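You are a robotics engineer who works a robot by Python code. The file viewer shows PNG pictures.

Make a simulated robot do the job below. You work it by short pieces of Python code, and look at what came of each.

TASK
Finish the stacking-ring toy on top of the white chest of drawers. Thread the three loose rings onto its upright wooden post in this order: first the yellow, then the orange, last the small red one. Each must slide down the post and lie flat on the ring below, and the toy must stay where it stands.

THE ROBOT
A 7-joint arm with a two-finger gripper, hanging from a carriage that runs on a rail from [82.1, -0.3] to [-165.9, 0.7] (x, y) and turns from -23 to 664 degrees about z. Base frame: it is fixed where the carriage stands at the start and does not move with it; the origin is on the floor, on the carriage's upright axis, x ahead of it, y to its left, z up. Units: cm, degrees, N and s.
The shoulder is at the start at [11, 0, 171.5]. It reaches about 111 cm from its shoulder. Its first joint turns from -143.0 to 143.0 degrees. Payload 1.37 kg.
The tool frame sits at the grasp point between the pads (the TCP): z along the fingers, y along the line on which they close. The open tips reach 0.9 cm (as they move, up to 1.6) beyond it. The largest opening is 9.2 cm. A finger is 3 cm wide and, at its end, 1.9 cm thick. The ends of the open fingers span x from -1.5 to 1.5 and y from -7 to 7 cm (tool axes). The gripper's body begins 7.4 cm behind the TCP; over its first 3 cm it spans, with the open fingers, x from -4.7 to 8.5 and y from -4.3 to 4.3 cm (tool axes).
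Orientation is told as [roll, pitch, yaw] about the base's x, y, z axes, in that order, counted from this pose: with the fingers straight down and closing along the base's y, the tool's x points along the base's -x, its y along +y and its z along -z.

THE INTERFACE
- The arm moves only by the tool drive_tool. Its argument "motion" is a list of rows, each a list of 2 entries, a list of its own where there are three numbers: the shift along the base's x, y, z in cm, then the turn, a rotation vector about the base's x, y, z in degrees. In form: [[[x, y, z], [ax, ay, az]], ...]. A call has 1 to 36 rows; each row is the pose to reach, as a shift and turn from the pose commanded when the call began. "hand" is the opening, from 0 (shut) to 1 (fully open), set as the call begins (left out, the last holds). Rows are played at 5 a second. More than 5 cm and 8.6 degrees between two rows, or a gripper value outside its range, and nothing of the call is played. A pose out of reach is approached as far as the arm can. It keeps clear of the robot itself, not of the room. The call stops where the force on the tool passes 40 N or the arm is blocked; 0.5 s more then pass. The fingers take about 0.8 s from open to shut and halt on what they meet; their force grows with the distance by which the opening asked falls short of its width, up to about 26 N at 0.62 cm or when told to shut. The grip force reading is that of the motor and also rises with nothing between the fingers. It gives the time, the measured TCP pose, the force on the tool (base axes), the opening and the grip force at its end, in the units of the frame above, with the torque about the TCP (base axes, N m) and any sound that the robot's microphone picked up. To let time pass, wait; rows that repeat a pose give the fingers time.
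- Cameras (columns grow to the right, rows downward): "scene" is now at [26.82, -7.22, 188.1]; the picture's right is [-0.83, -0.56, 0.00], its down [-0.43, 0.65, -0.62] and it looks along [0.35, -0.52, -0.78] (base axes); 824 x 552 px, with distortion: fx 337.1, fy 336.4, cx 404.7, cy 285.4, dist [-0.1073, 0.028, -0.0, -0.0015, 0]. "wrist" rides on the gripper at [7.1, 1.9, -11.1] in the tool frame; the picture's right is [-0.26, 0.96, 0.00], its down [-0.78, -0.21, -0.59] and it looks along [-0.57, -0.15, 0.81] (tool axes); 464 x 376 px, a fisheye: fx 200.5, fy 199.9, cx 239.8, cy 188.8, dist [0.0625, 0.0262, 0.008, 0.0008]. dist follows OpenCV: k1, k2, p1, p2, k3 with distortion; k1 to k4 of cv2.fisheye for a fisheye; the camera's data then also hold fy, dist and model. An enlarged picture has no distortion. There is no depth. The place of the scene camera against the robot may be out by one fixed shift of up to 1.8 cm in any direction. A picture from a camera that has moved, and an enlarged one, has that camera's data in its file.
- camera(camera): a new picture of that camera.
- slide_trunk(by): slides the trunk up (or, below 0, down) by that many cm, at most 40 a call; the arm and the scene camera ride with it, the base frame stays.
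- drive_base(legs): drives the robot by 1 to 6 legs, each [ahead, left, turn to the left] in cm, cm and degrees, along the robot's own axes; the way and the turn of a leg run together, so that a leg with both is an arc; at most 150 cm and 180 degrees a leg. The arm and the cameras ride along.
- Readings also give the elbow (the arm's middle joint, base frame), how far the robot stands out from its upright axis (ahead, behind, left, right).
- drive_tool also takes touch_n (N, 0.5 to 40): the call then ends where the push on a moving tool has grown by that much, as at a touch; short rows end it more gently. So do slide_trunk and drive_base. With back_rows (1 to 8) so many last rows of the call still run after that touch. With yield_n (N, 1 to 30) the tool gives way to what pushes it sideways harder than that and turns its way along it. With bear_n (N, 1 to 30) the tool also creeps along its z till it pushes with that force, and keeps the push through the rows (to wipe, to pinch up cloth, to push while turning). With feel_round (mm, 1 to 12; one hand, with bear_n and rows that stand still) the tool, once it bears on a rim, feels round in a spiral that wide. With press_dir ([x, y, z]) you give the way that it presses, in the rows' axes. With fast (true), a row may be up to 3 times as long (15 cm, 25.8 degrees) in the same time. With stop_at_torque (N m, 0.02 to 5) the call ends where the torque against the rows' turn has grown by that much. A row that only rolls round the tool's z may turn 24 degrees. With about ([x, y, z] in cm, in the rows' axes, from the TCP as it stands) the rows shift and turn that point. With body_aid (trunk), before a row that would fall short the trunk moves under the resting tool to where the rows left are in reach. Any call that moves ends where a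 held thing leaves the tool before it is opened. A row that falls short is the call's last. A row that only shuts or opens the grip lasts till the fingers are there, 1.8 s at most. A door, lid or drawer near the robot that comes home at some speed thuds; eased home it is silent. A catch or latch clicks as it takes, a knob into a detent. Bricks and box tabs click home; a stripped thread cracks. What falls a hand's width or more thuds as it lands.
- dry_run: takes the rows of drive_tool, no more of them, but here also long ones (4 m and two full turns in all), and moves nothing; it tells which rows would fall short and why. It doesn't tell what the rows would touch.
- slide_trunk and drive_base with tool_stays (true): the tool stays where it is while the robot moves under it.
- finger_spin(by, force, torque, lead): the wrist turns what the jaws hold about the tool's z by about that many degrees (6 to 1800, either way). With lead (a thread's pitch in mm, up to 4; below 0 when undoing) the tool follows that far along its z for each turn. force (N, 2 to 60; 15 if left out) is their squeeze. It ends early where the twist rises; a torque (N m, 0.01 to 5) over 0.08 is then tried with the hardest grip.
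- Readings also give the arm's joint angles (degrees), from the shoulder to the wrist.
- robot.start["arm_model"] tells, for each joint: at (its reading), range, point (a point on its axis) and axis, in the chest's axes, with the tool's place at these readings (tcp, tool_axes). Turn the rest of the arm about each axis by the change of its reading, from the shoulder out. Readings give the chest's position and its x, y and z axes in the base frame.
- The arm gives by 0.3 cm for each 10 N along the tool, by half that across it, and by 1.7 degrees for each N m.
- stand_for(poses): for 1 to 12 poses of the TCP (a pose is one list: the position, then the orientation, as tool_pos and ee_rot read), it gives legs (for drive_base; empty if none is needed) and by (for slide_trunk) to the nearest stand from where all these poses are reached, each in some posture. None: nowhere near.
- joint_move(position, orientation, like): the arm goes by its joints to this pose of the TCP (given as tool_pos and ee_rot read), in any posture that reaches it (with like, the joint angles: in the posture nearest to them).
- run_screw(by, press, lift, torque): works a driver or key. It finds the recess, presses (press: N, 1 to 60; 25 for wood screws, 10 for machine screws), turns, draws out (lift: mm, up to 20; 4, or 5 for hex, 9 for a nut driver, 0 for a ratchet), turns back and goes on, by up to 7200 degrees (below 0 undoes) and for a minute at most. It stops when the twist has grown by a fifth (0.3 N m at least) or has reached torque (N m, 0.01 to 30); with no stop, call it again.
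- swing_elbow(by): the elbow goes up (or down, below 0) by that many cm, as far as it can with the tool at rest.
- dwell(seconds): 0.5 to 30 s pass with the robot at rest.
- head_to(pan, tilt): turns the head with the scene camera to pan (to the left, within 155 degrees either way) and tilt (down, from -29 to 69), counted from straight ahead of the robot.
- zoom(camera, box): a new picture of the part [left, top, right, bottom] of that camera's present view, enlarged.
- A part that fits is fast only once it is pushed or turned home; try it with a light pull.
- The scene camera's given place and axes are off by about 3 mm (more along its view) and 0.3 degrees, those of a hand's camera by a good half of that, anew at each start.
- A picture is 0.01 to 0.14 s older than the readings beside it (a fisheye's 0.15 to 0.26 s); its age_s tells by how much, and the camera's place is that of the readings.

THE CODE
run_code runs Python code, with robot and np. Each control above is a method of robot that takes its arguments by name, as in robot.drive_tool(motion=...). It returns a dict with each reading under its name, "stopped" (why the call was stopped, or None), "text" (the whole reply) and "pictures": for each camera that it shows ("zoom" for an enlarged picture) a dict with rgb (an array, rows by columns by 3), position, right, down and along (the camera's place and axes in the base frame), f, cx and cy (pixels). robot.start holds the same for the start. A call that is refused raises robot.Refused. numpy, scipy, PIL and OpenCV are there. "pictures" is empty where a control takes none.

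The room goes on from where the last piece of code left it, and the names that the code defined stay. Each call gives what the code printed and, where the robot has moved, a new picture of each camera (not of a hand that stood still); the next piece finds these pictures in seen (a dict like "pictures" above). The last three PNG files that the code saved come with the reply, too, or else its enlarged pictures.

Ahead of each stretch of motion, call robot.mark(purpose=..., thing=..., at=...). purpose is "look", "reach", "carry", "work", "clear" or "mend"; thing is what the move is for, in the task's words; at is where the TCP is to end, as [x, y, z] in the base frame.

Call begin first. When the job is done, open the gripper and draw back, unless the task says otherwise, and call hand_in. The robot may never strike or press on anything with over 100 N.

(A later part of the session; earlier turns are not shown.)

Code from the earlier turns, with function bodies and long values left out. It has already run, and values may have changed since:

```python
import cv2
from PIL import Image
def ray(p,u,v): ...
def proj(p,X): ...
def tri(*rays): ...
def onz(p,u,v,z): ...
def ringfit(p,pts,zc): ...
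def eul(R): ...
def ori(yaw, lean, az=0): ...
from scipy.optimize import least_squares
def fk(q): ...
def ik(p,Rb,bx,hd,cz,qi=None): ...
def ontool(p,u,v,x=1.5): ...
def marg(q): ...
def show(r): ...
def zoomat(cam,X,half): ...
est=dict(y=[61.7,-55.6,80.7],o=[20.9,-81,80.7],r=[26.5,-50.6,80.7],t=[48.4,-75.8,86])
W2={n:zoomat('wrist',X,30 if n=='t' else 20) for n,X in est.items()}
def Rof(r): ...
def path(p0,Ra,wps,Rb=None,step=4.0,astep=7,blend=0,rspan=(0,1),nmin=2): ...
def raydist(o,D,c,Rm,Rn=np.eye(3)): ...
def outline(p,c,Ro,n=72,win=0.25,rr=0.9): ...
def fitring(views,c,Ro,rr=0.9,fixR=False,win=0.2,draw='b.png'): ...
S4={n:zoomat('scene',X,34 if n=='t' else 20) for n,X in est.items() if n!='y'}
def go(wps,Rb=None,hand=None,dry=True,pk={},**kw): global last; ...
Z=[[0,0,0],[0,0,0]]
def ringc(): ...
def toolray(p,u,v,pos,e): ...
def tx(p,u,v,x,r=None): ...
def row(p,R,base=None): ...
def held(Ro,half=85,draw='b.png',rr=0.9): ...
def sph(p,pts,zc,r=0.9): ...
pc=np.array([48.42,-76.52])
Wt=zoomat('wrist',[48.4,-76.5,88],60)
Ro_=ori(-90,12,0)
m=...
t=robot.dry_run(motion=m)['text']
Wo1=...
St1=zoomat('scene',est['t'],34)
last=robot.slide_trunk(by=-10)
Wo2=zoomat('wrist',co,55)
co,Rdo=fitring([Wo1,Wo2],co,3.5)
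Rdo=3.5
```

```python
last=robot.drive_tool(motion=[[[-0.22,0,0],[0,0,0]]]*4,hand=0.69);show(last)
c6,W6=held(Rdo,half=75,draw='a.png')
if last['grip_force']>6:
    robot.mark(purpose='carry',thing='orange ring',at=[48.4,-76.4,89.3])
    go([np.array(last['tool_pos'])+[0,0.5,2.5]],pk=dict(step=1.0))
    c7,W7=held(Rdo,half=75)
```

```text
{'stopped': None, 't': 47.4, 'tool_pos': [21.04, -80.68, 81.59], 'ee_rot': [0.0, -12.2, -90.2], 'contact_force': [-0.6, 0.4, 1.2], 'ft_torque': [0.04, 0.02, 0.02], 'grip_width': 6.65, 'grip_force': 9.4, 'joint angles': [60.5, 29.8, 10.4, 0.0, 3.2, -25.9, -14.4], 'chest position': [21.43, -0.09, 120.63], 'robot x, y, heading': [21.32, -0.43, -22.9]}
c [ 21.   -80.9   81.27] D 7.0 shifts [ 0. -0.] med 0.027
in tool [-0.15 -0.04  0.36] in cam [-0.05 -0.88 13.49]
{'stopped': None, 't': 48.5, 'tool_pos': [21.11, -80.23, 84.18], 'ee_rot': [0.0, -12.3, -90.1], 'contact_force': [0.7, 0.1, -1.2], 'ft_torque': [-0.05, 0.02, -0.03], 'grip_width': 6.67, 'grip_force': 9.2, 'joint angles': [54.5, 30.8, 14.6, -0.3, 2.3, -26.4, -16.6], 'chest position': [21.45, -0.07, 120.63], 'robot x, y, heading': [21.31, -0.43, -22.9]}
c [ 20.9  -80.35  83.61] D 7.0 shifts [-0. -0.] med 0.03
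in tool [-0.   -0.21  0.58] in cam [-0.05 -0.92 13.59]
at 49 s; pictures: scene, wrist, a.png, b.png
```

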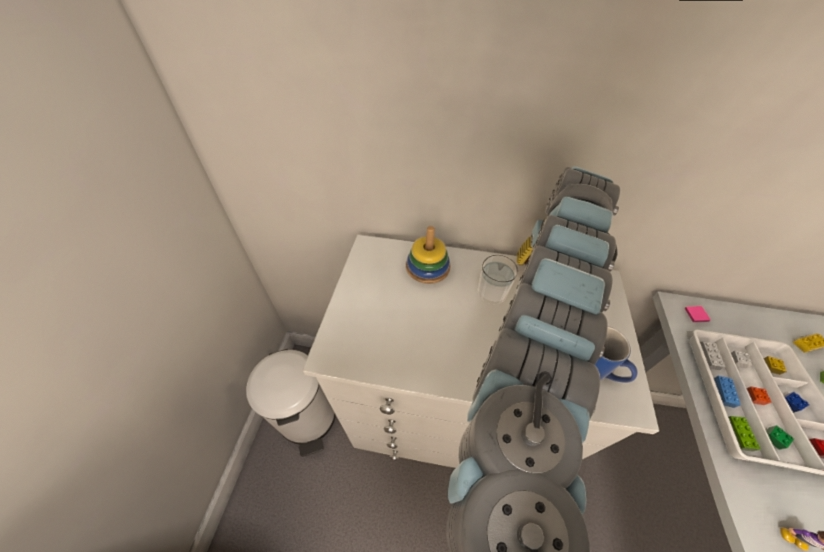

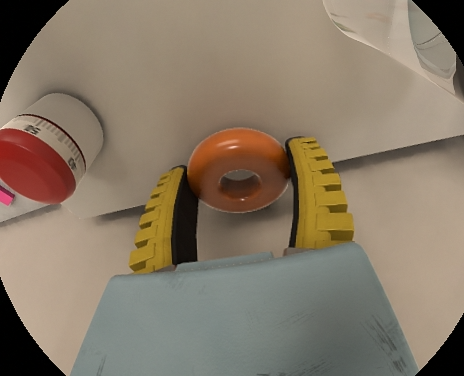

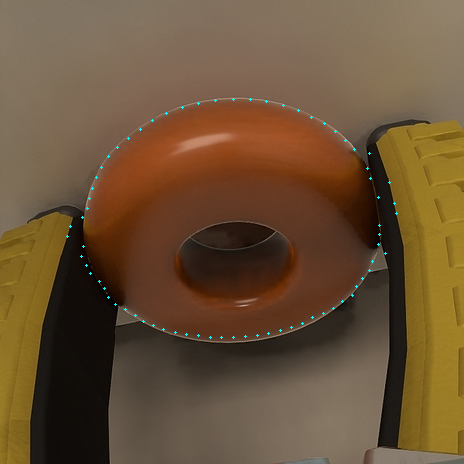

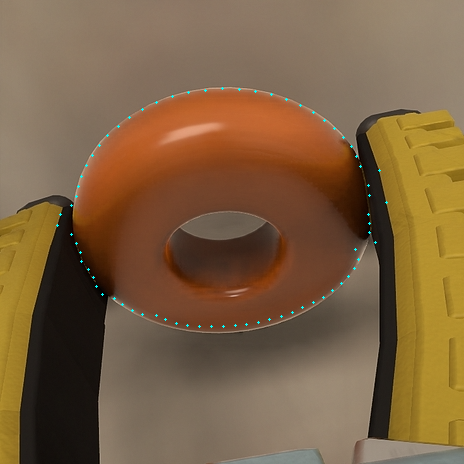

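```python
go([[21.2,-79,93],[28,-77.8,98.3],[45.5,-76.4,98.3],[48.4,-76.25,96.8]],Ro_,pk=dict(step=3.0,blend=3))
c8,W8=held(Rdo,half=75,draw='a.png')
W8p=zoomat('wrist',[48.4,-76.5,92],75)
im=cv2.resize(W8p['rgb'],None,fx=2,fy=2,interpolation=cv2.INTER_CUBIC)
Image.fromarray(im).save('b.png')
```

```text
{'stopped': None, 't': 52.0, 'tool_pos': [48.26, -76.39, 96.66], 'ee_rot': [0.0, -12.3, -90.1], 'contact_force': [0.5, 0.0, 0.0], 'ft_torque': [-0.02, 0.01, 0.01], 'grip_width': 6.6, 'grip_force': 8.9, 'joint angles': [20.3, 31.6, 21.8, 5.2, -3.9, -34.0, 2.0], 'chest position': [21.42, -0.07, 120.66], 'robot x, y, heading': [21.32, -0.43, -22.9]}
c [ 48.19 -76.49  96.27] D 7.0 shifts [0. 0.] med 0.037
in tool [-0.02 -0.07  0.4 ] in cam [-0.04 -0.9  13.51]
at 52 s; pictures: scene, wrist, a.png, b.png
```

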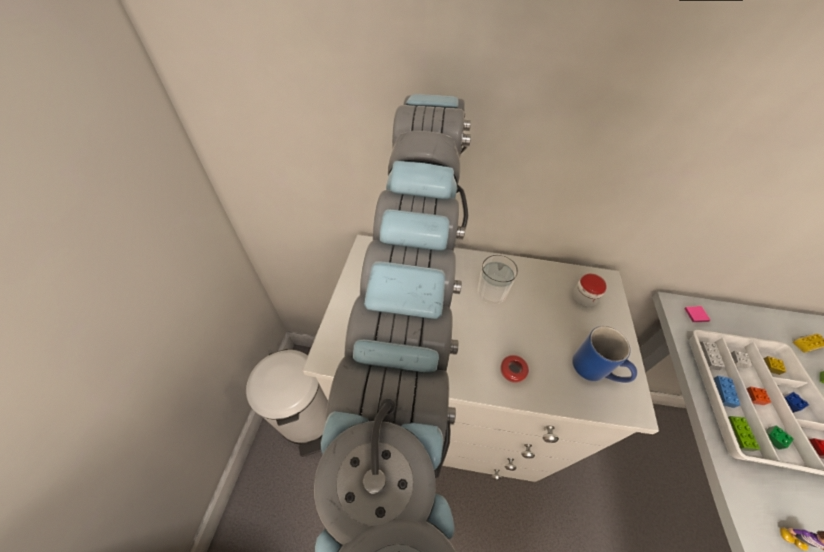

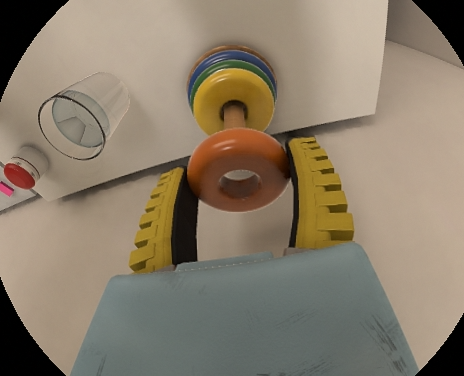

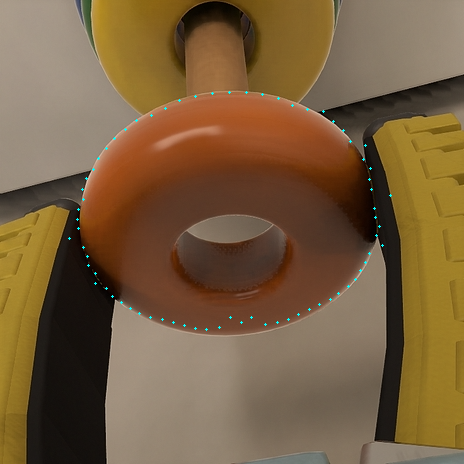

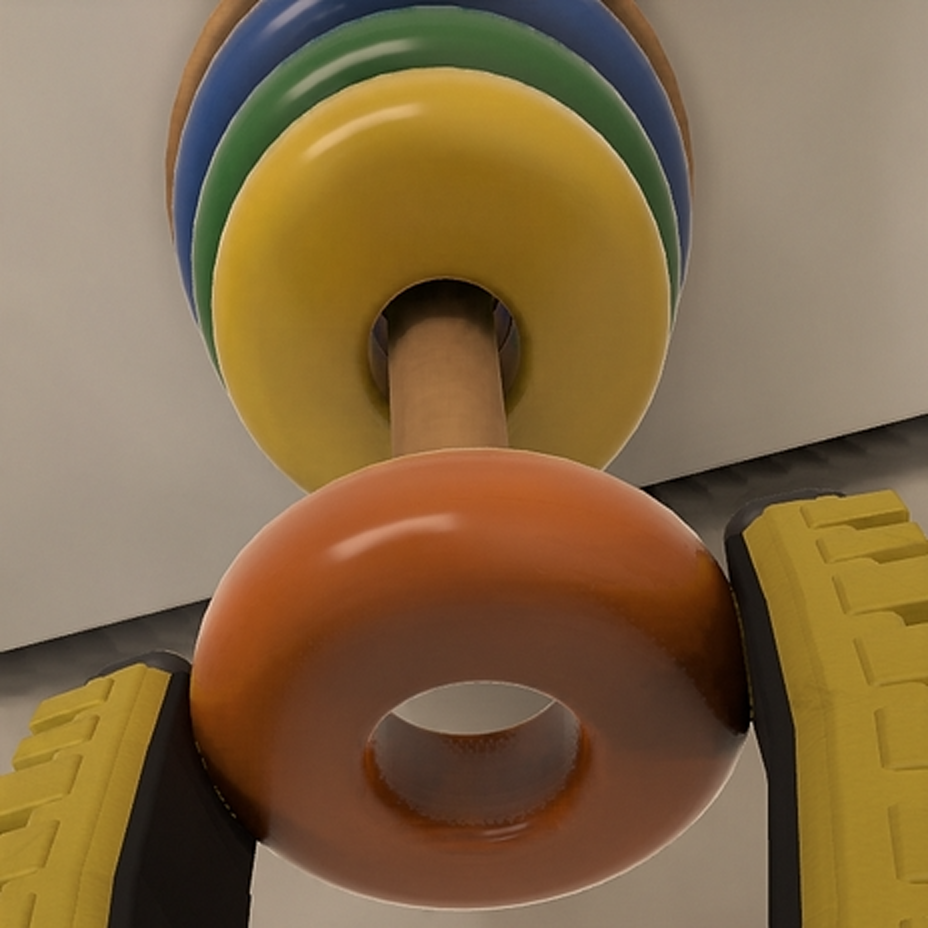

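```python
def fitpts(p,pts,c,Ro,rr=1.0,zfix=None):
    D=np.array([ray(p,(u-.5)/2,(v-.5)/2)[1] for u,v in pts])
    if zfix is None: r=least_squares(lambda x:raydist(p['position'],D,x,Ro-rr)-rr,c)
    else: r=least_squares(lambda x:raydist(p['position'],D,np.r_[x[:2],zfix],x[2]-rr)-rr,np.r_[c[:2],Ro])
    return r.x,np.abs(r.fun).max().round(2)
op=[(470,448),(310,492),(222,580),(191,700),(258,843),(360,893),(470,910),(600,885),(700,812),(603,472),(680,523)]
for D_ in (6.9,7.0,7.1): print('orange',D_,fitpts(W8p,op,c8,D_/2))
print('yellow',fitpts(W8p,[(445,68),(300,123),(213,300),(240,420),(300,486),(610,462),(669,310),(600,135)],[48.4,-76.5,87],4.09))
print('green',fitpts(W8p,[(440,6),(280,70),(193,270),(215,375),(679,280),(610,85)],[48.4,-76.5,85],4.75,zfix=84.8))
def fitpost(p,pts,r=0.9):
    RS=[ray(p,(u-.5)/2,(v-.5)/2) for u,v in pts]
    def f(x):
        return [abs((x[0]-o[0])*d[1]-(x[1]-o[1])*d[0])/np.hypot(d[0],d[1])-r for o,d in RS]
    s_=least_squares(f,pc);return s_.x,s_.fun
print('post',fitpost(W8p,[(388,340),(393,450),(496,335),(507,440)]))
```

```text
orange 6.9 (array([ 48.24, -76.34,  96.48]), np.float64(0.04))
orange 7.0 (array([ 48.21, -76.46,  96.35]), np.float64(0.04))
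orange 7.1 (array([ 48.18, -76.59,  96.22]), np.float64(0.04))
yellow (array([ 48.28, -76.03,  87.02]), np.float64(0.04))
green (array([ 48.17, -76.35,   4.74]), np.float64(0.04))
post (array([ 48.32, -75.69]), array([ 0.04, -0.04,  0.03, -0.03]))
at 52 s; pictures: none, as the robot has not moved
```

```python
p0=np.array(last['tool_pos'])+[0,0.05,0]
go([p0-[0,0,0.8],np.r_[p0[:2],89.4]],pk=dict(step=1.0),touch_n=3)
W10=zoomat('wrist',last['tool_pos'],85);Image.fromarray(W10['rgb']).save('a.png')
```

```text
{'stopped': None, 't': 55.5, 'tool_pos': [48.29, -76.12, 89.21], 'ee_rot': [0.0, -12.2, -90.1], 'contact_force': [0.5, 0.7, -0.4], 'ft_torque': [0.03, 0.03, -0.05], 'grip_width': 6.66, 'grip_force': 9.4, 'joint angles': [17.4, 29.8, 24.0, 3.8, 0.0, -31.0, 1.9], 'chest position': [21.42, -0.06, 120.66], 'robot x, y, heading': [21.32, -0.43, -22.9]}
at 56 s; pictures: scene, wrist, a.png
```

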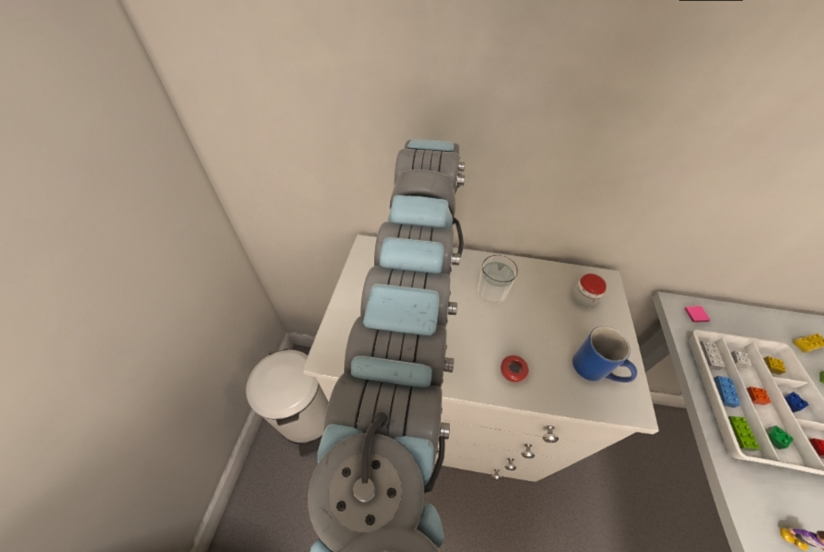

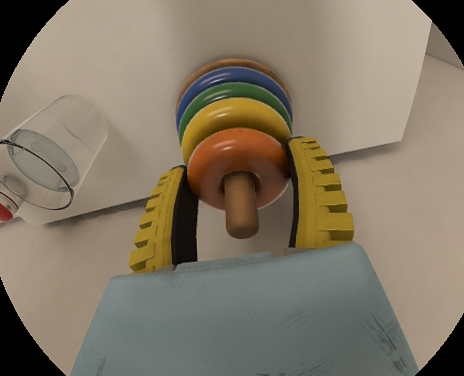

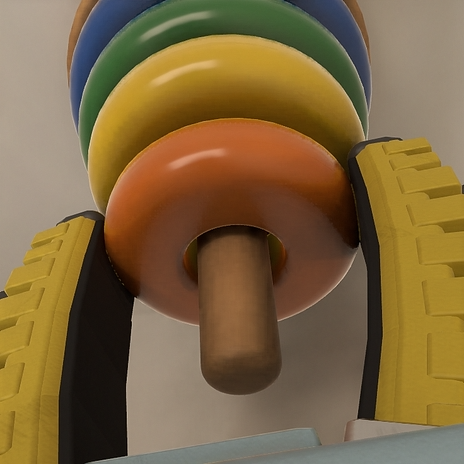

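```python
p0=np.array(last['tool_pos'])
robot.mark(purpose='clear',thing='orange ring',at=(p0+[0,0,10]).tolist())
last=robot.drive_tool(motion=[Z],hand=0.82);show(last)
last=robot.slide_trunk(by=10);show(last)
Wt=zoomat('wrist',[48.4,-76.5,88],60);Image.fromarray(Wt['rgb']).save('a.png')
Sr=zoomat('scene',est['r'],22)
print(onz(W2['r'],674-464,259,81.1));fitring([Sr],est['r'],2.88,fixR=True,draw=None)
for lean in (6,3):
    Rr=ori(-90,lean,0)
    print(lean,robot.dry_run(motion=[row(p,Rr) for p in([40,-62,97],[28,-52,91],[26.7,-51,86],[26.7,-51,81.5],[28,-52,88],[42,-64,97],[48.3,-76.3,97],[48.3,-76.3,91])])['text'])
```

```text
{'stopped': None, 't': 56.1, 'tool_pos': [48.29, -76.17, 89.24], 'ee_rot': [-0.1, -11.6, -90.2], 'contact_force': [0.3, -1.1, -0.9], 'ft_torque': [0.0, 0.02, 0.02], 'grip_width': 7.53, 'grip_force': 1.2, 'joint angles': [18.3, 30.0, 23.4, 3.7, -0.5, -31.0, 2.1], 'chest position': [21.42, -0.09, 120.66], 'robot x, y, heading': [21.32, -0.43, -22.9]}
{'stopped': None, 't': 58.2, 'tool_pos': [48.29, -76.2, 99.41], 'ee_rot': [0.0, -11.8, -90.1], 'contact_force': [0.7, -0.4, 0.4], 'ft_torque': [0.02, 0.0, -0.02], 'grip_width': 7.53, 'grip_force': 1.0, 'joint angles': [18.2, 29.8, 23.5, 3.9, 0.0, -31.2, 2.1], 'chest position': [21.44, -0.07, 130.67], 'robot x, y, heading': [21.32, -0.43, -22.9]}
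[ 26.45 -51.2   81.1 ]
c [ 26.37 -50.4   80.98] D 5.76 shifts [-0. -0.] med 0.015
6 would fall short: row 1, 2, 3, 4, 5, 6 (row 1: joint 3, 6 at its end (1 is at the shoulder); short by 7.2 cm and 2.0 degrees; another posture of the arm reaches the last pose; with body_aid the robot looks for a place from which the rows are in reach)
3 would fall short: row 1, 2, 3, 4, 5, 6 (row 1: joint 3, 6 at its end (1 is at the shoulder); short by 7.0 cm and 3.0 degrees; another posture of the arm reaches the last pose; with body_aid the robot looks for a place from which the rows are in reach)
at 58 s; pictures: scene, wrist, a.png
```

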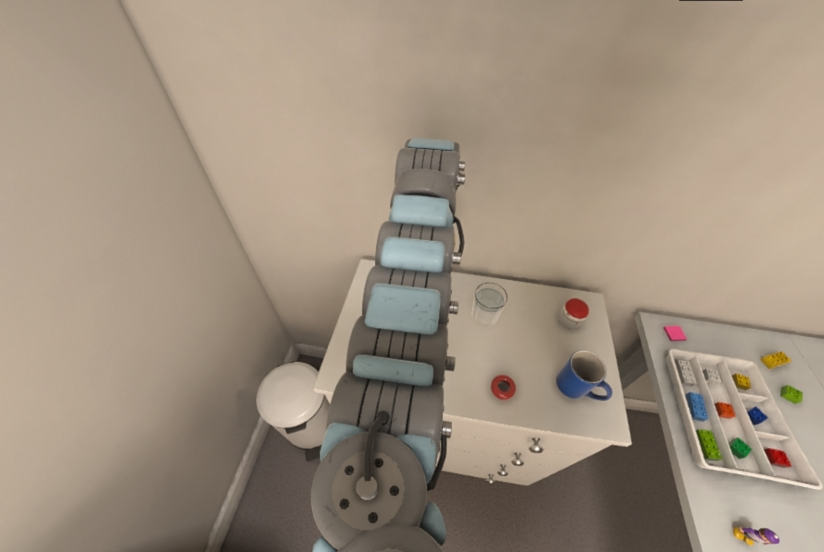

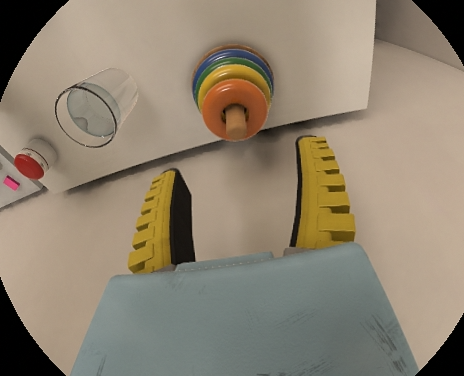

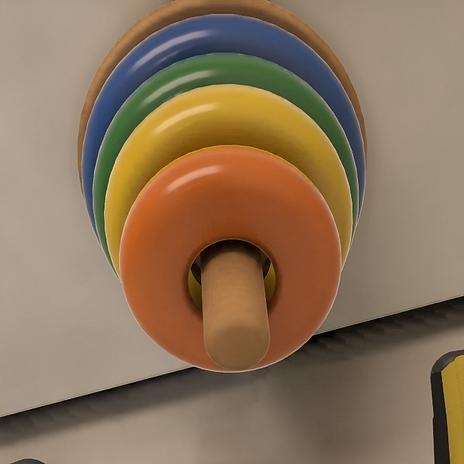

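```python
for lean in (8,12):
  Rr=ori(-90,lean,0)
  for up in (0,6,10,14,20,26):
    P=[[44,-68,95],[36,-59,90],[28,-52,86],[26.6,-51,84.5],[26.6,-51,81.6],[28,-52,86],[36,-59,90],[44,-68,95],[48.3,-76.3,97],[48.3,-76.3,91.3]]
    print(lean,up,robot.dry_run(motion=[row(np.array(p)-[0,0,up],Rr) for p in P])['text'][:170])
print(robot.stand_for(poses=[[26.6,-51,81.6]+eul(Rr).tolist(),[26.6,-51,86]+eul(Rr).tolist(),[48.3,-76.3,91.3]+eul(Rr).tolist()])['text'])
print(last['elbow'])
```

```text
8 0 every row is in reach
8 6 every row is in reach
8 10 every row is in reach
8 14 would fall short: row 10 (row 10: the arm can't take that pose from this posture; short by 2.9 cm and 0.0 degrees; the last pose is in reach with the trunk moved by -5.0 
8 20 would fall short: row 9, 10 (row 9: the arm can't take that pose from this posture; short by 1.4 cm and 0.0 degrees; the last pose is in reach with the trunk moved by -10
8 26 would fall short: row 9, 10 (row 9: the arm can't take that pose from this posture; short by 4.4 cm and 0.0 degrees; the last pose is in reach with the trunk moved by -15
12 0 every row is in reach
12 6 every row is in reach
12 10 every row is in reach
12 14 every row is in reach
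12 20 would fall short: row 10 (row 10: the arm can't take that pose from this posture; short by 4.7 cm and 0.0 degrees; the last pose is in reach with the trunk moved by -5.0 
12 26 would fall short: row 9, 10 (row 9: the arm can't take that pose from this posture; short by 2.6 cm and 0.0 degrees; the last pose is in reach with the trunk moved by -15
legs: []
by: -10.0
[47.35, -48.31, 123.59]
at 58 s; pictures: scene, wrist
```

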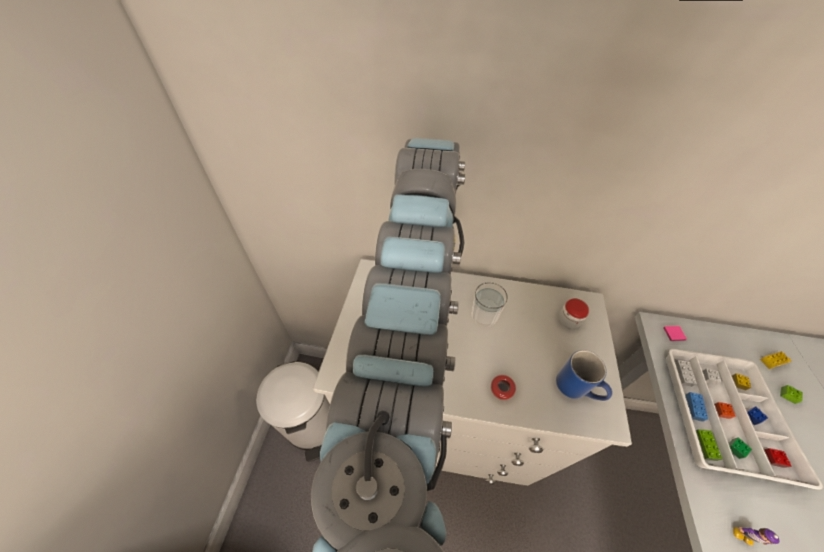

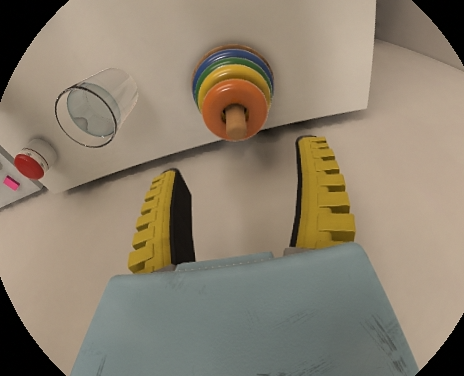

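```python
Rr=ori(-90,9,0)
robot.mark(purpose='reach',thing='small red ring',at=[26.7,-51.1,81.6])
go([[45,-68,95],[37,-58,89.5],[28,-51.8,85.8],[26.7,-51.1,84.6]],Rr,hand=0.8,pk=dict(step=2.8,blend=2.5))
Wr1=zoomat('wrist',[26.7,-51.1,81.1],58)
cr,_=fitring([Wr1],[26.7,-51.1,81.1],2.87,fixR=True)
Image.fromarray(cv2.resize(Wr1['rgb'],None,fx=2,fy=2,interpolation=cv2.INTER_CUBIC)).save('a.png')
```

```text
{'stopped': None, 't': 62.7, 'tool_pos': [26.83, -51.13, 84.73], 'ee_rot': [0.0, -9.1, -90.0], 'contact_force': [-0.1, 0.4, 0.8], 'ft_torque': [0.04, 0.02, -0.02], 'grip_width': 7.31, 'grip_force': 1.4, 'joint angles': [67.0, 6.6, 31.8, 31.1, 74.0, -37.9, 33.8], 'chest position': [21.51, -0.1, 130.76], 'robot x, y, heading': [21.32, -0.43, -22.9]}
c [ 26.71 -51.1   81.34] D 5.74 shifts [0. 0.] med 0.01
at 63 s; pictures: scene, wrist, b.png, a.png
```

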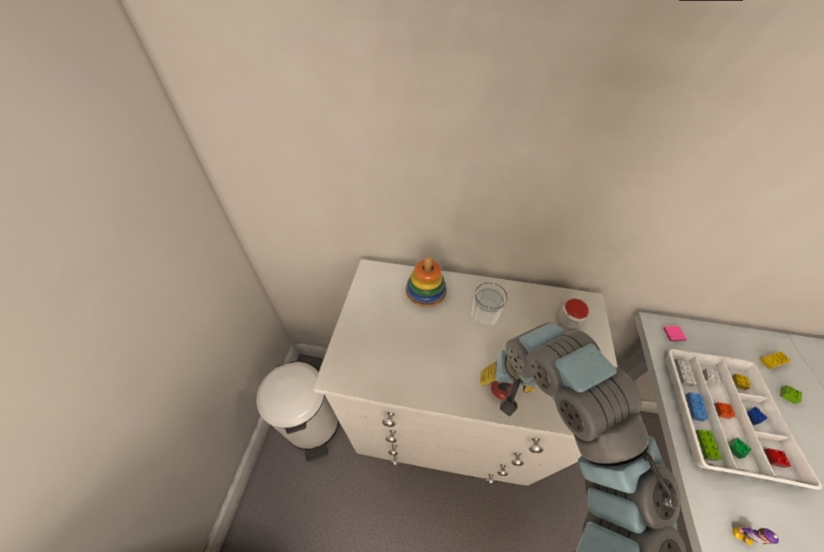

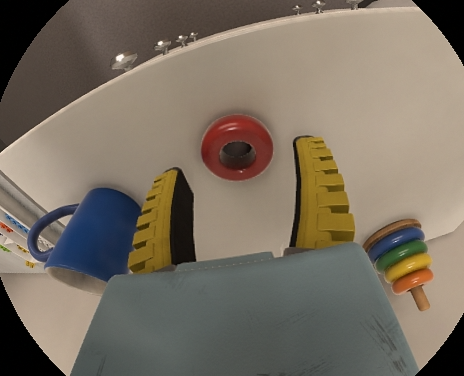

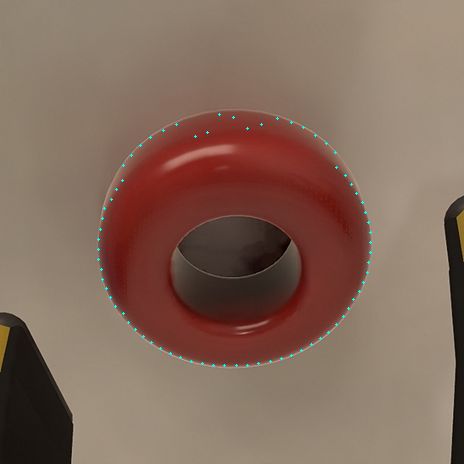

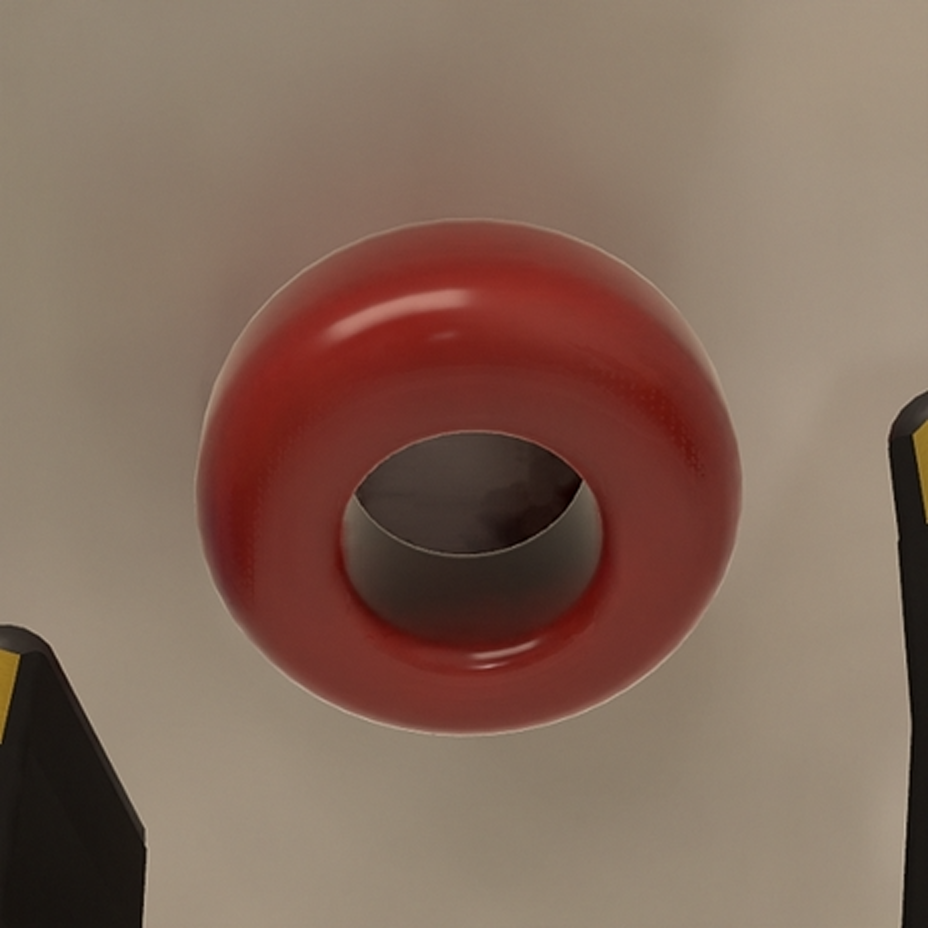

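```python
print(last['elbow'])
Rc=np.array(last['chest axes']).T
print([Rc@x+last['chest position'] for x in fk(np.array(last['joint angles']))[2]])
rp=[(470,218),(300,270),(213,390),(196,490),(250,650),(470,737),(670,665),(742,490),(690,320)]
print(fitpts(Wr1,rp,cr,2.87,zfix=81.2))
print(robot.dry_run(motion=[row(p,Rr) for p in [[26.7,-51.1,81.6],[26.7,-51.3,84],[28,-52,86],[37,-58,90.5],[45,-68,96.5],[48.3,-76.3,97],[48.3,-76.3,91]]])['text'])
Ws=zoomat('wrist',[48.4,-76.5,87],50);Image.fromarray(Ws['rgb']).save('a.png')
```

```text
[14.26, -28.84, 104.65]
[array([ 31.64,  -4.37, 139.26]), array([ 31.66, -10.76, 118.92]), array([ 28.84, -15.17, 106.67]), array([  6.53, -27.19,  99.2 ]), array([  9.98, -31.9 , 102.72]), array([ 19.02, -45.98, 100.15]), array([ 19.02, -46.92,  94.22])]
(array([ 26.72, -51.13,   2.99]), np.float64(0.09))
would fall short: row 5 (row 5: joint 3, 6 at its end (1 is at the shoulder); short by 8.2 cm and 1.0 degrees; another posture of the arm reaches the last pose; with body_aid the robot looks for a place from which the rows are in reach)
at 63 s; pictures: scene, wrist, a.png
```

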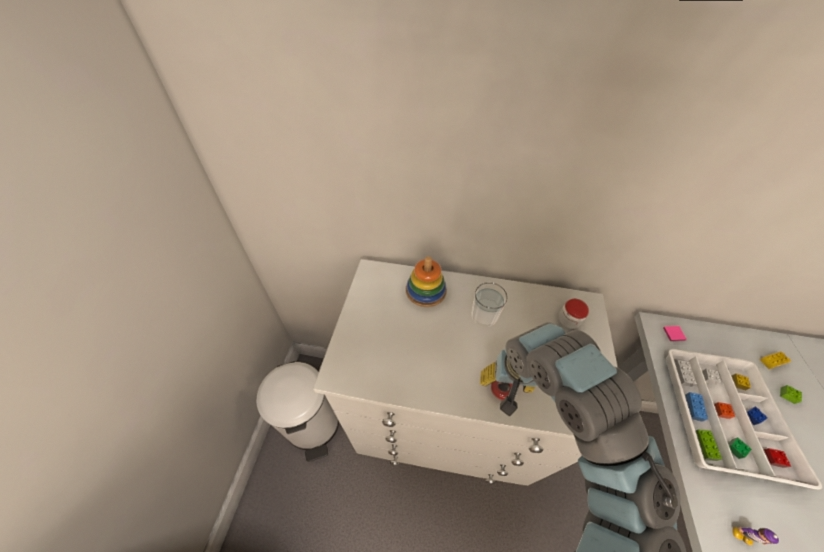

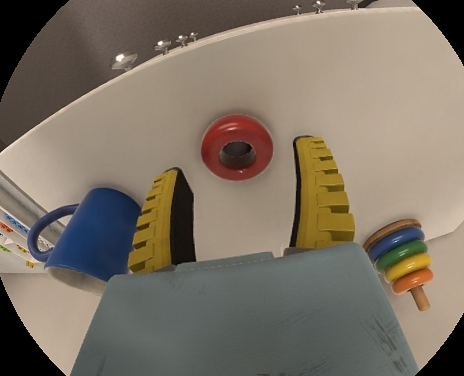

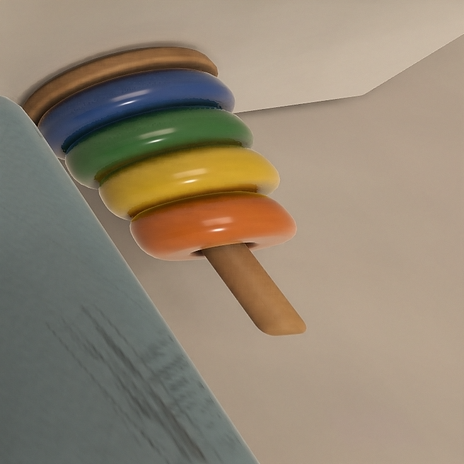

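```python
go([[26.75,-51.05,81.6]],Rr,pk=dict(step=1.0),touch_n=3)
if abs(last['tool_pos'][2]-81.6)<0.35:
    last=robot.drive_tool(motion=[[[0,0,0.08],[0,0,0]]]*4,hand=0.565);show(last)
    c6,W6=held(2.93,half=70,draw='a.png')
for wps in ([[26.9,-51.4,84.5],[37,-58,89.5],[45,-68,95.5],[47.6,-74.5,97.6],[48.3,-76.25,96.8]],
            [[26.9,-51.6,84.5],[38,-59,87],[44,-67,91],[46,-71,97.5],[48.3,-76.25,97]],
            [[26.7,-51.6,84.5],[27,-60,90],[30,-68,97],[42,-76,97.8],[48.3,-76.25,96.8]]):
    m=path(last['tool_pos'],Rof(last),wps,Rr,step=2.6,blend=2.5);print(len(m),robot.dry_run(motion=m)['text'])
```

```text
{'stopped': None, 't': 64.5, 'tool_pos': [26.77, -51.06, 81.5], 'ee_rot': [0.0, -9.0, -89.9], 'contact_force': [0.0, 1.6, 0.2], 'ft_torque': [0.0, -0.01, -0.02], 'grip_width': 7.31, 'grip_force': 1.1, 'joint angles': [64.7, 5.4, 31.5, 30.3, 69.8, -36.7, 31.7], 'chest position': [21.45, -0.15, 130.56], 'robot x, y, heading': [21.32, -0.43, -22.9]}
{'stopped': None, 't': 65.6, 'tool_pos': [26.72, -50.99, 81.65], 'ee_rot': [0.0, -9.0, -89.9], 'contact_force': [-0.6, 0.0, 3.4], 'ft_torque': [0.04, -0.01, 0.03], 'grip_width': 5.41, 'grip_force': 4.1, 'joint angles': [64.9, 5.4, 31.5, 30.4, 69.9, -36.7, 31.7], 'chest position': [21.44, -0.15, 130.56], 'robot x, y, heading': [21.32, -0.43, -22.9]}
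c [ 26.83 -50.89  81.31] D 5.86 shifts [-0. -0.] med 0.039
in tool [0.15 0.11 0.32] in cam [-0.04 -0.97 13.45]
18 every row is in reach
18 every row is in reach
20 would fall short: row 9, 10 (row 9: joint 3, 6 at its end (1 is at the shoulder); short by 1.0 cm and 0.0 degrees; another posture of the arm reaches the last pose; with body_aid the robot looks for a place from which the rows are in reach)
at 66 s; pictures: scene, wrist, a.png
```

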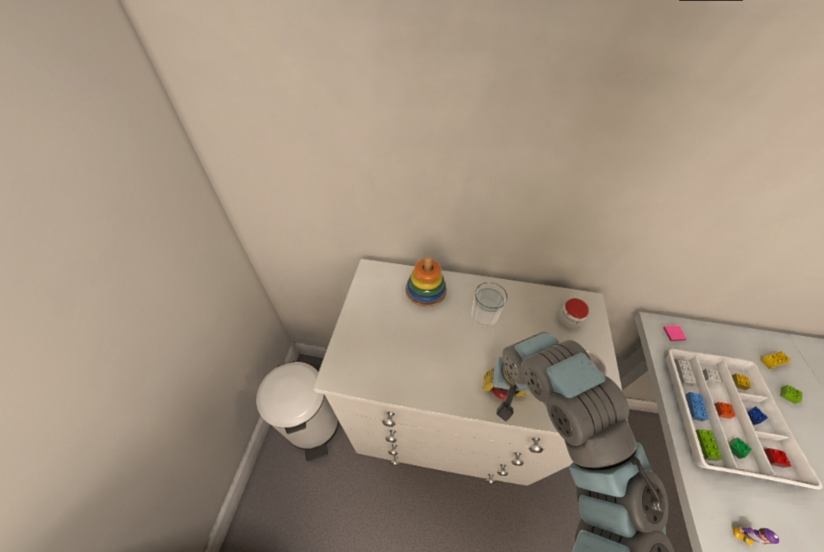

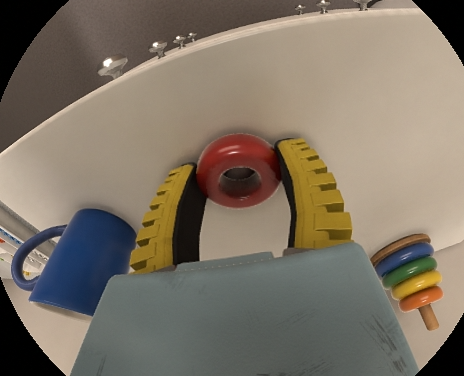

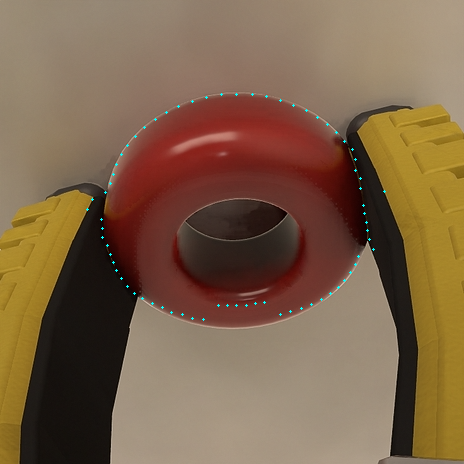

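```python
last=robot.drive_tool(motion=[Z],hand=0.53);show(last)
if last['grip_force']>8:
    robot.mark(purpose='carry',thing='small red ring',at=[48.3,-76.25,91.3])
    go([[26.8,-51.2,84.5],[37,-58,89.5],[45,-68,95.8],[47.6,-74.5,97.8],[48.3,-76.25,96.7]],Rr,pk=dict(step=2.5,blend=2.2))
    W8p=zoomat('wrist',[48.4,-76.5,92],75)
    Image.fromarray(cv2.resize(W8p['rgb'],None,fx=2,fy=2,interpolation=cv2.INTER_CUBIC)).save('b.png')
```

```text
{'stopped': None, 't': 66.2, 'tool_pos': [26.73, -51.0, 81.68], 'ee_rot': [0.2, -9.0, -89.9], 'contact_force': [-0.1, 0.8, 3.3], 'ft_torque': [0.05, -0.04, 0.02], 'grip_width': 5.23, 'grip_force': 16.0, 'joint angles': [65.0, 5.4, 31.5, 30.3, 70.0, -36.7, 31.6], 'chest position': [21.45, -0.15, 130.56], 'robot x, y, heading': [21.32, -0.43, -22.9]}
{'stopped': None, 't': 70.3, 'tool_pos': [48.18, -76.13, 96.51], 'ee_rot': [0.1, -9.2, -90.3], 'contact_force': [1.0, -1.1, -1.2], 'ft_torque': [0.0, 0.06, 0.01], 'grip_width': 5.23, 'grip_force': 13.2, 'joint angles': [23.5, 29.8, 20.1, 2.7, -0.2, -30.4, 3.7], 'chest position': [21.45, -0.07, 130.63], 'robot x, y, heading': [21.31, -0.44, -22.9]}
at 70 s; pictures: scene, wrist, b.png
```

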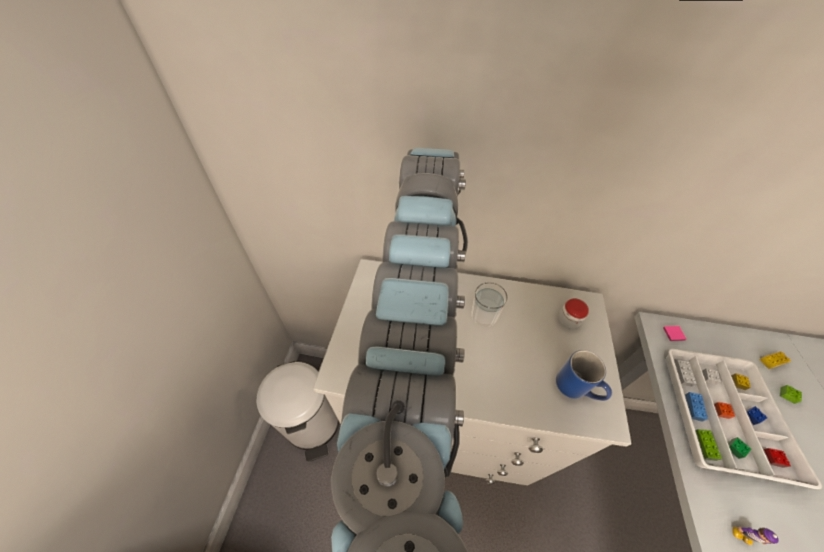

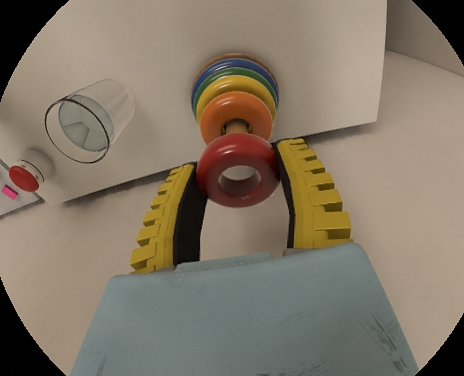

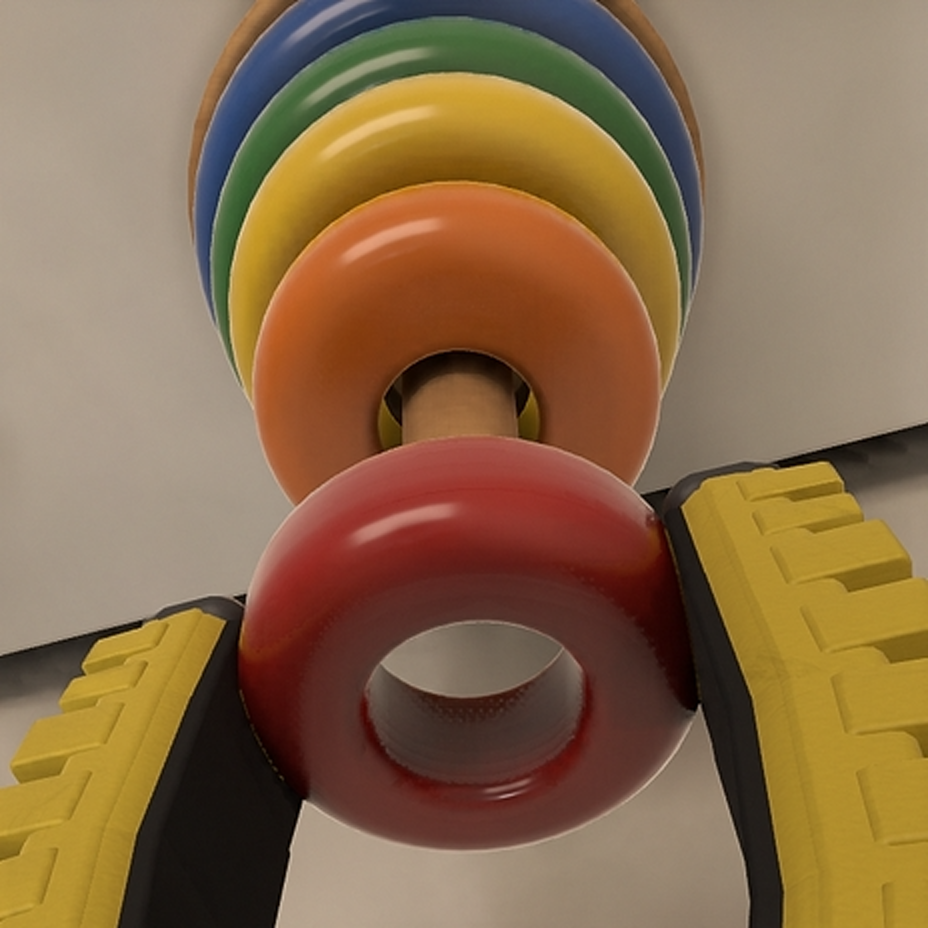

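```python
rp=[(470,436),(298,506),(248,595),(239,660),(303,798),(470,851),(600,818),(694,718),(640,493)]
for D_ in (5.75,5.85,5.95): print('red',D_,fitpts(W8p,rp,np.array(last['tool_pos']),D_/2))
print('orange',fitpts(W8p,[(455,181),(320,238),(253,400),(290,495),(638,482),(661,400),(600,240)],[48.4,-76.5,89],3.5))
print('yellow',fitpts(W8p,[(450,72),(300,140),(229,300),(240,375),(675,360),(681,300),(610,137)],[48.4,-76.5,87],4.09))
print('green',fitpts(W8p,[(450,17),(290,85),(212,275),(219,335),(692,270),(610,85)],np.array([48.4,-76.5,85]),4.75,zfix=84.8))
```

```text
red 5.75 (array([ 48.48, -75.87,  96.45]), np.float64(0.05))
red 5.85 (array([ 48.45, -76.01,  96.29]), np.float64(0.06))
red 5.95 (array([ 48.42, -76.15,  96.12]), np.float64(0.06))
orange (array([ 48.4 , -76.28,  89.04]), np.float64(0.04))
yellow (array([ 48.52, -75.91,  87.05]), np.float64(0.04))
green (array([ 48.41, -76.26,   4.74]), np.float64(0.05))
at 70 s; pictures: none, as the robot has not moved
```

```python
p0=np.array(last['tool_pos'])+[0,-0.28,0]
go([p0-[0,0,0.8],np.r_[p0[:2],91.3]],pk=dict(step=1.0),touch_n=3)
W10=zoomat('wrist',last['tool_pos'],85);Image.fromarray(W10['rgb']).save('a.png')
```

```text
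{'stopped': "stopped in row 8: the force on the tool changed by as much as was asked; the commanded pose now lies on the row's line, as far along as the tool got", 't': 73.2, 'tool_pos': [48.19, -76.44, 91.62], 'ee_rot': [0.0, -9.1, -90.4], 'contact_force': [-0.2, -0.2, 0.3], 'ft_torque': [0.0, -0.02, 0.01], 'grip_width': 5.23, 'grip_force': 13.3, 'joint angles': [27.0, 29.2, 17.9, 1.1, 0.7, -27.8, 4.9], 'chest position': [21.44, -0.07, 130.65], 'robot x, y, heading': [21.31, -0.43, -22.9]}
at 73 s; pictures: scene, wrist, a.png
```

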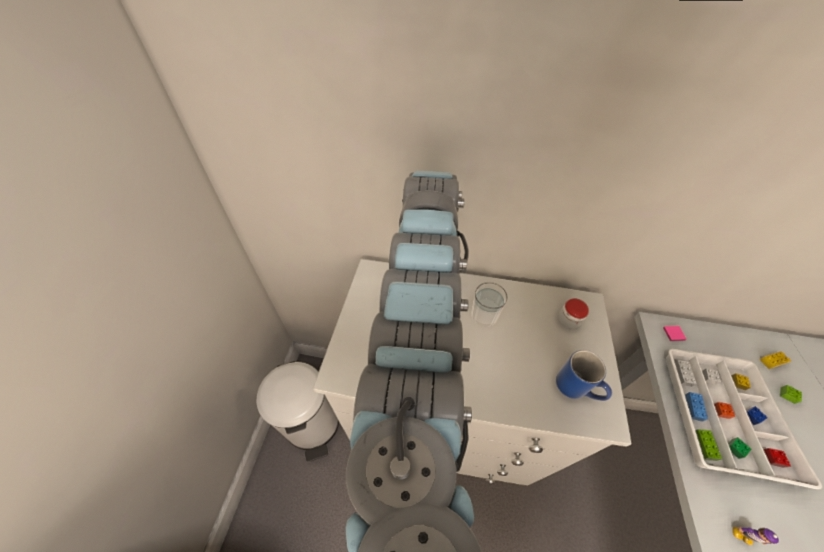

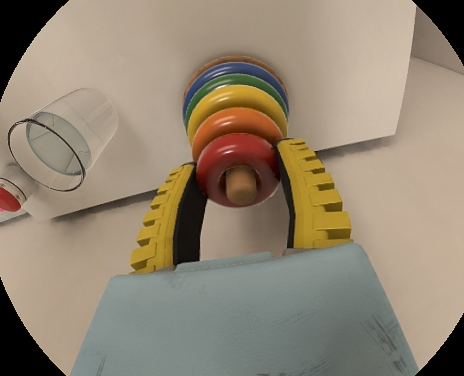

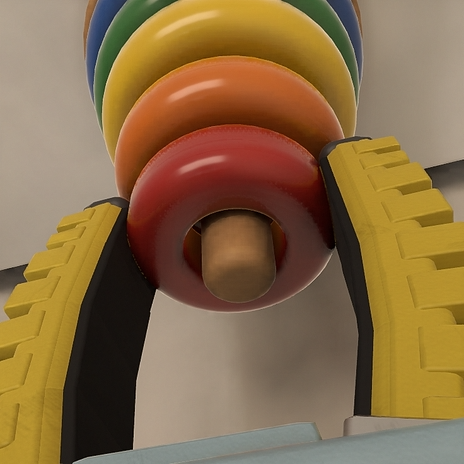

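```python
p0=np.array(last['tool_pos']);end=[33,-73,108]
m=[Z,Z]+path(p0,Rof(last),[p0+[0,0,9.5],end],Rr,step=3.5,blend=3)
t=robot.dry_run(motion=m)['text'];print(t)
if 'every row' in t:
    robot.mark(purpose='clear',thing='small red ring',at=end)
    last=robot.drive_tool(motion=m,hand=1);show(last)
    Sf=zoomat('scene',est['t'],34);Wf=zoomat('wrist',[48.4,-76.5,87],48)
    Image.fromarray(np.hstack([S4['t']['rgb'],Sf['rgb']])).save('a.png')
    Image.fromarray(cv2.resize(Wf['rgb'],None,fx=2,fy=2,interpolation=cv2.INTER_CUBIC)).save('b.png')
```

```text
every row is in reach
{'stopped': None, 't': 76.5, 'tool_pos': [33.09, -73.03, 107.94], 'ee_rot': [-0.4, -8.9, -89.7], 'contact_force': [0.5, -0.6, -0.4], 'ft_torque': [0.03, -0.02, 0.03], 'grip_width': 9.15, 'grip_force': 0.1, 'joint angles': [22.3, 29.8, 29.6, 8.6, 2.9, -38.4, -13.2], 'chest position': [21.46, -0.08, 130.65], 'robot x, y, heading': [21.32, -0.43, -22.9]}
at 77 s; pictures: scene, wrist, a.png, b.png
```

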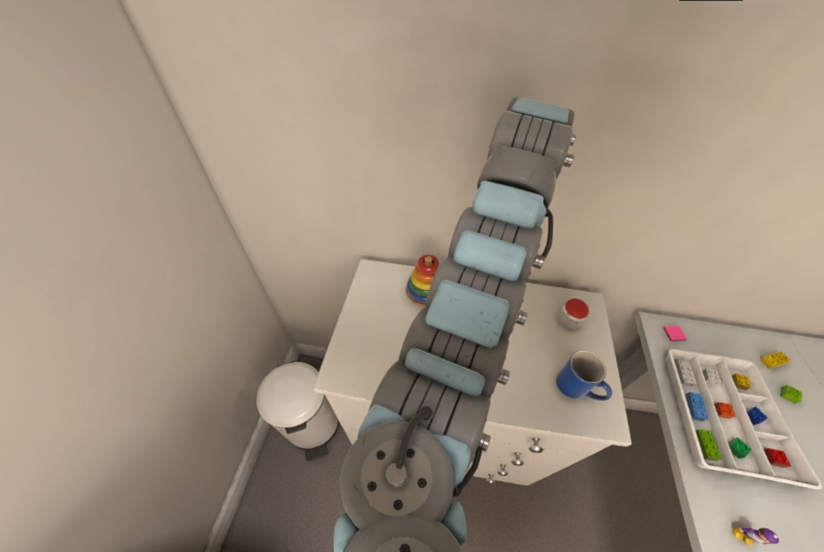

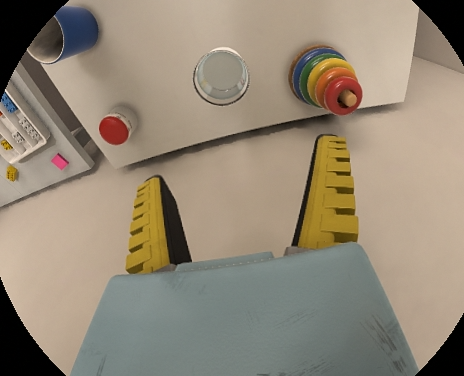

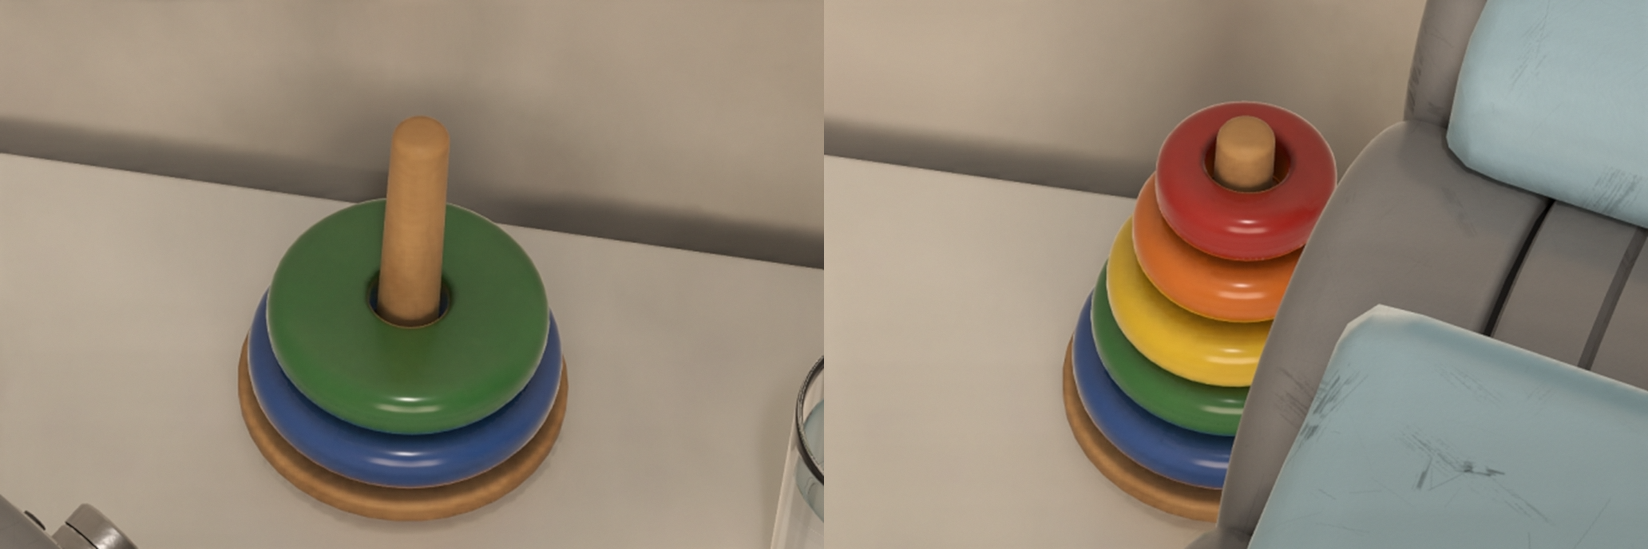

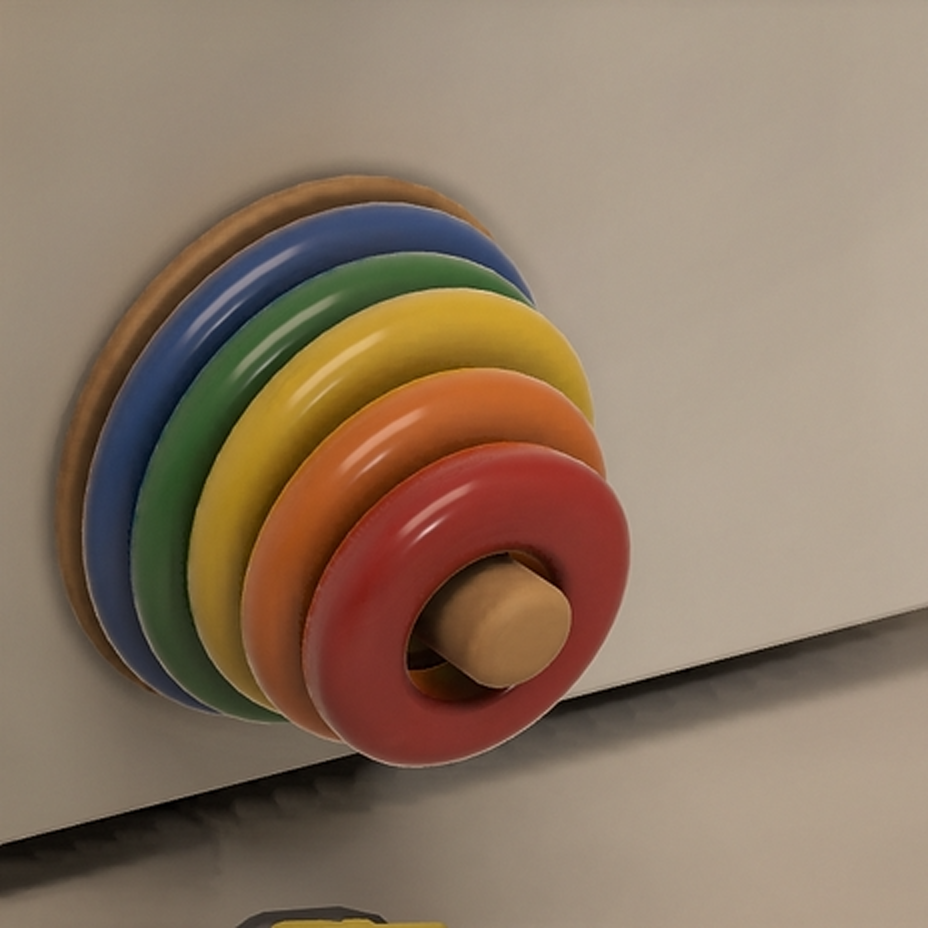

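Request:
hand_in()

```text
Handed in.
```

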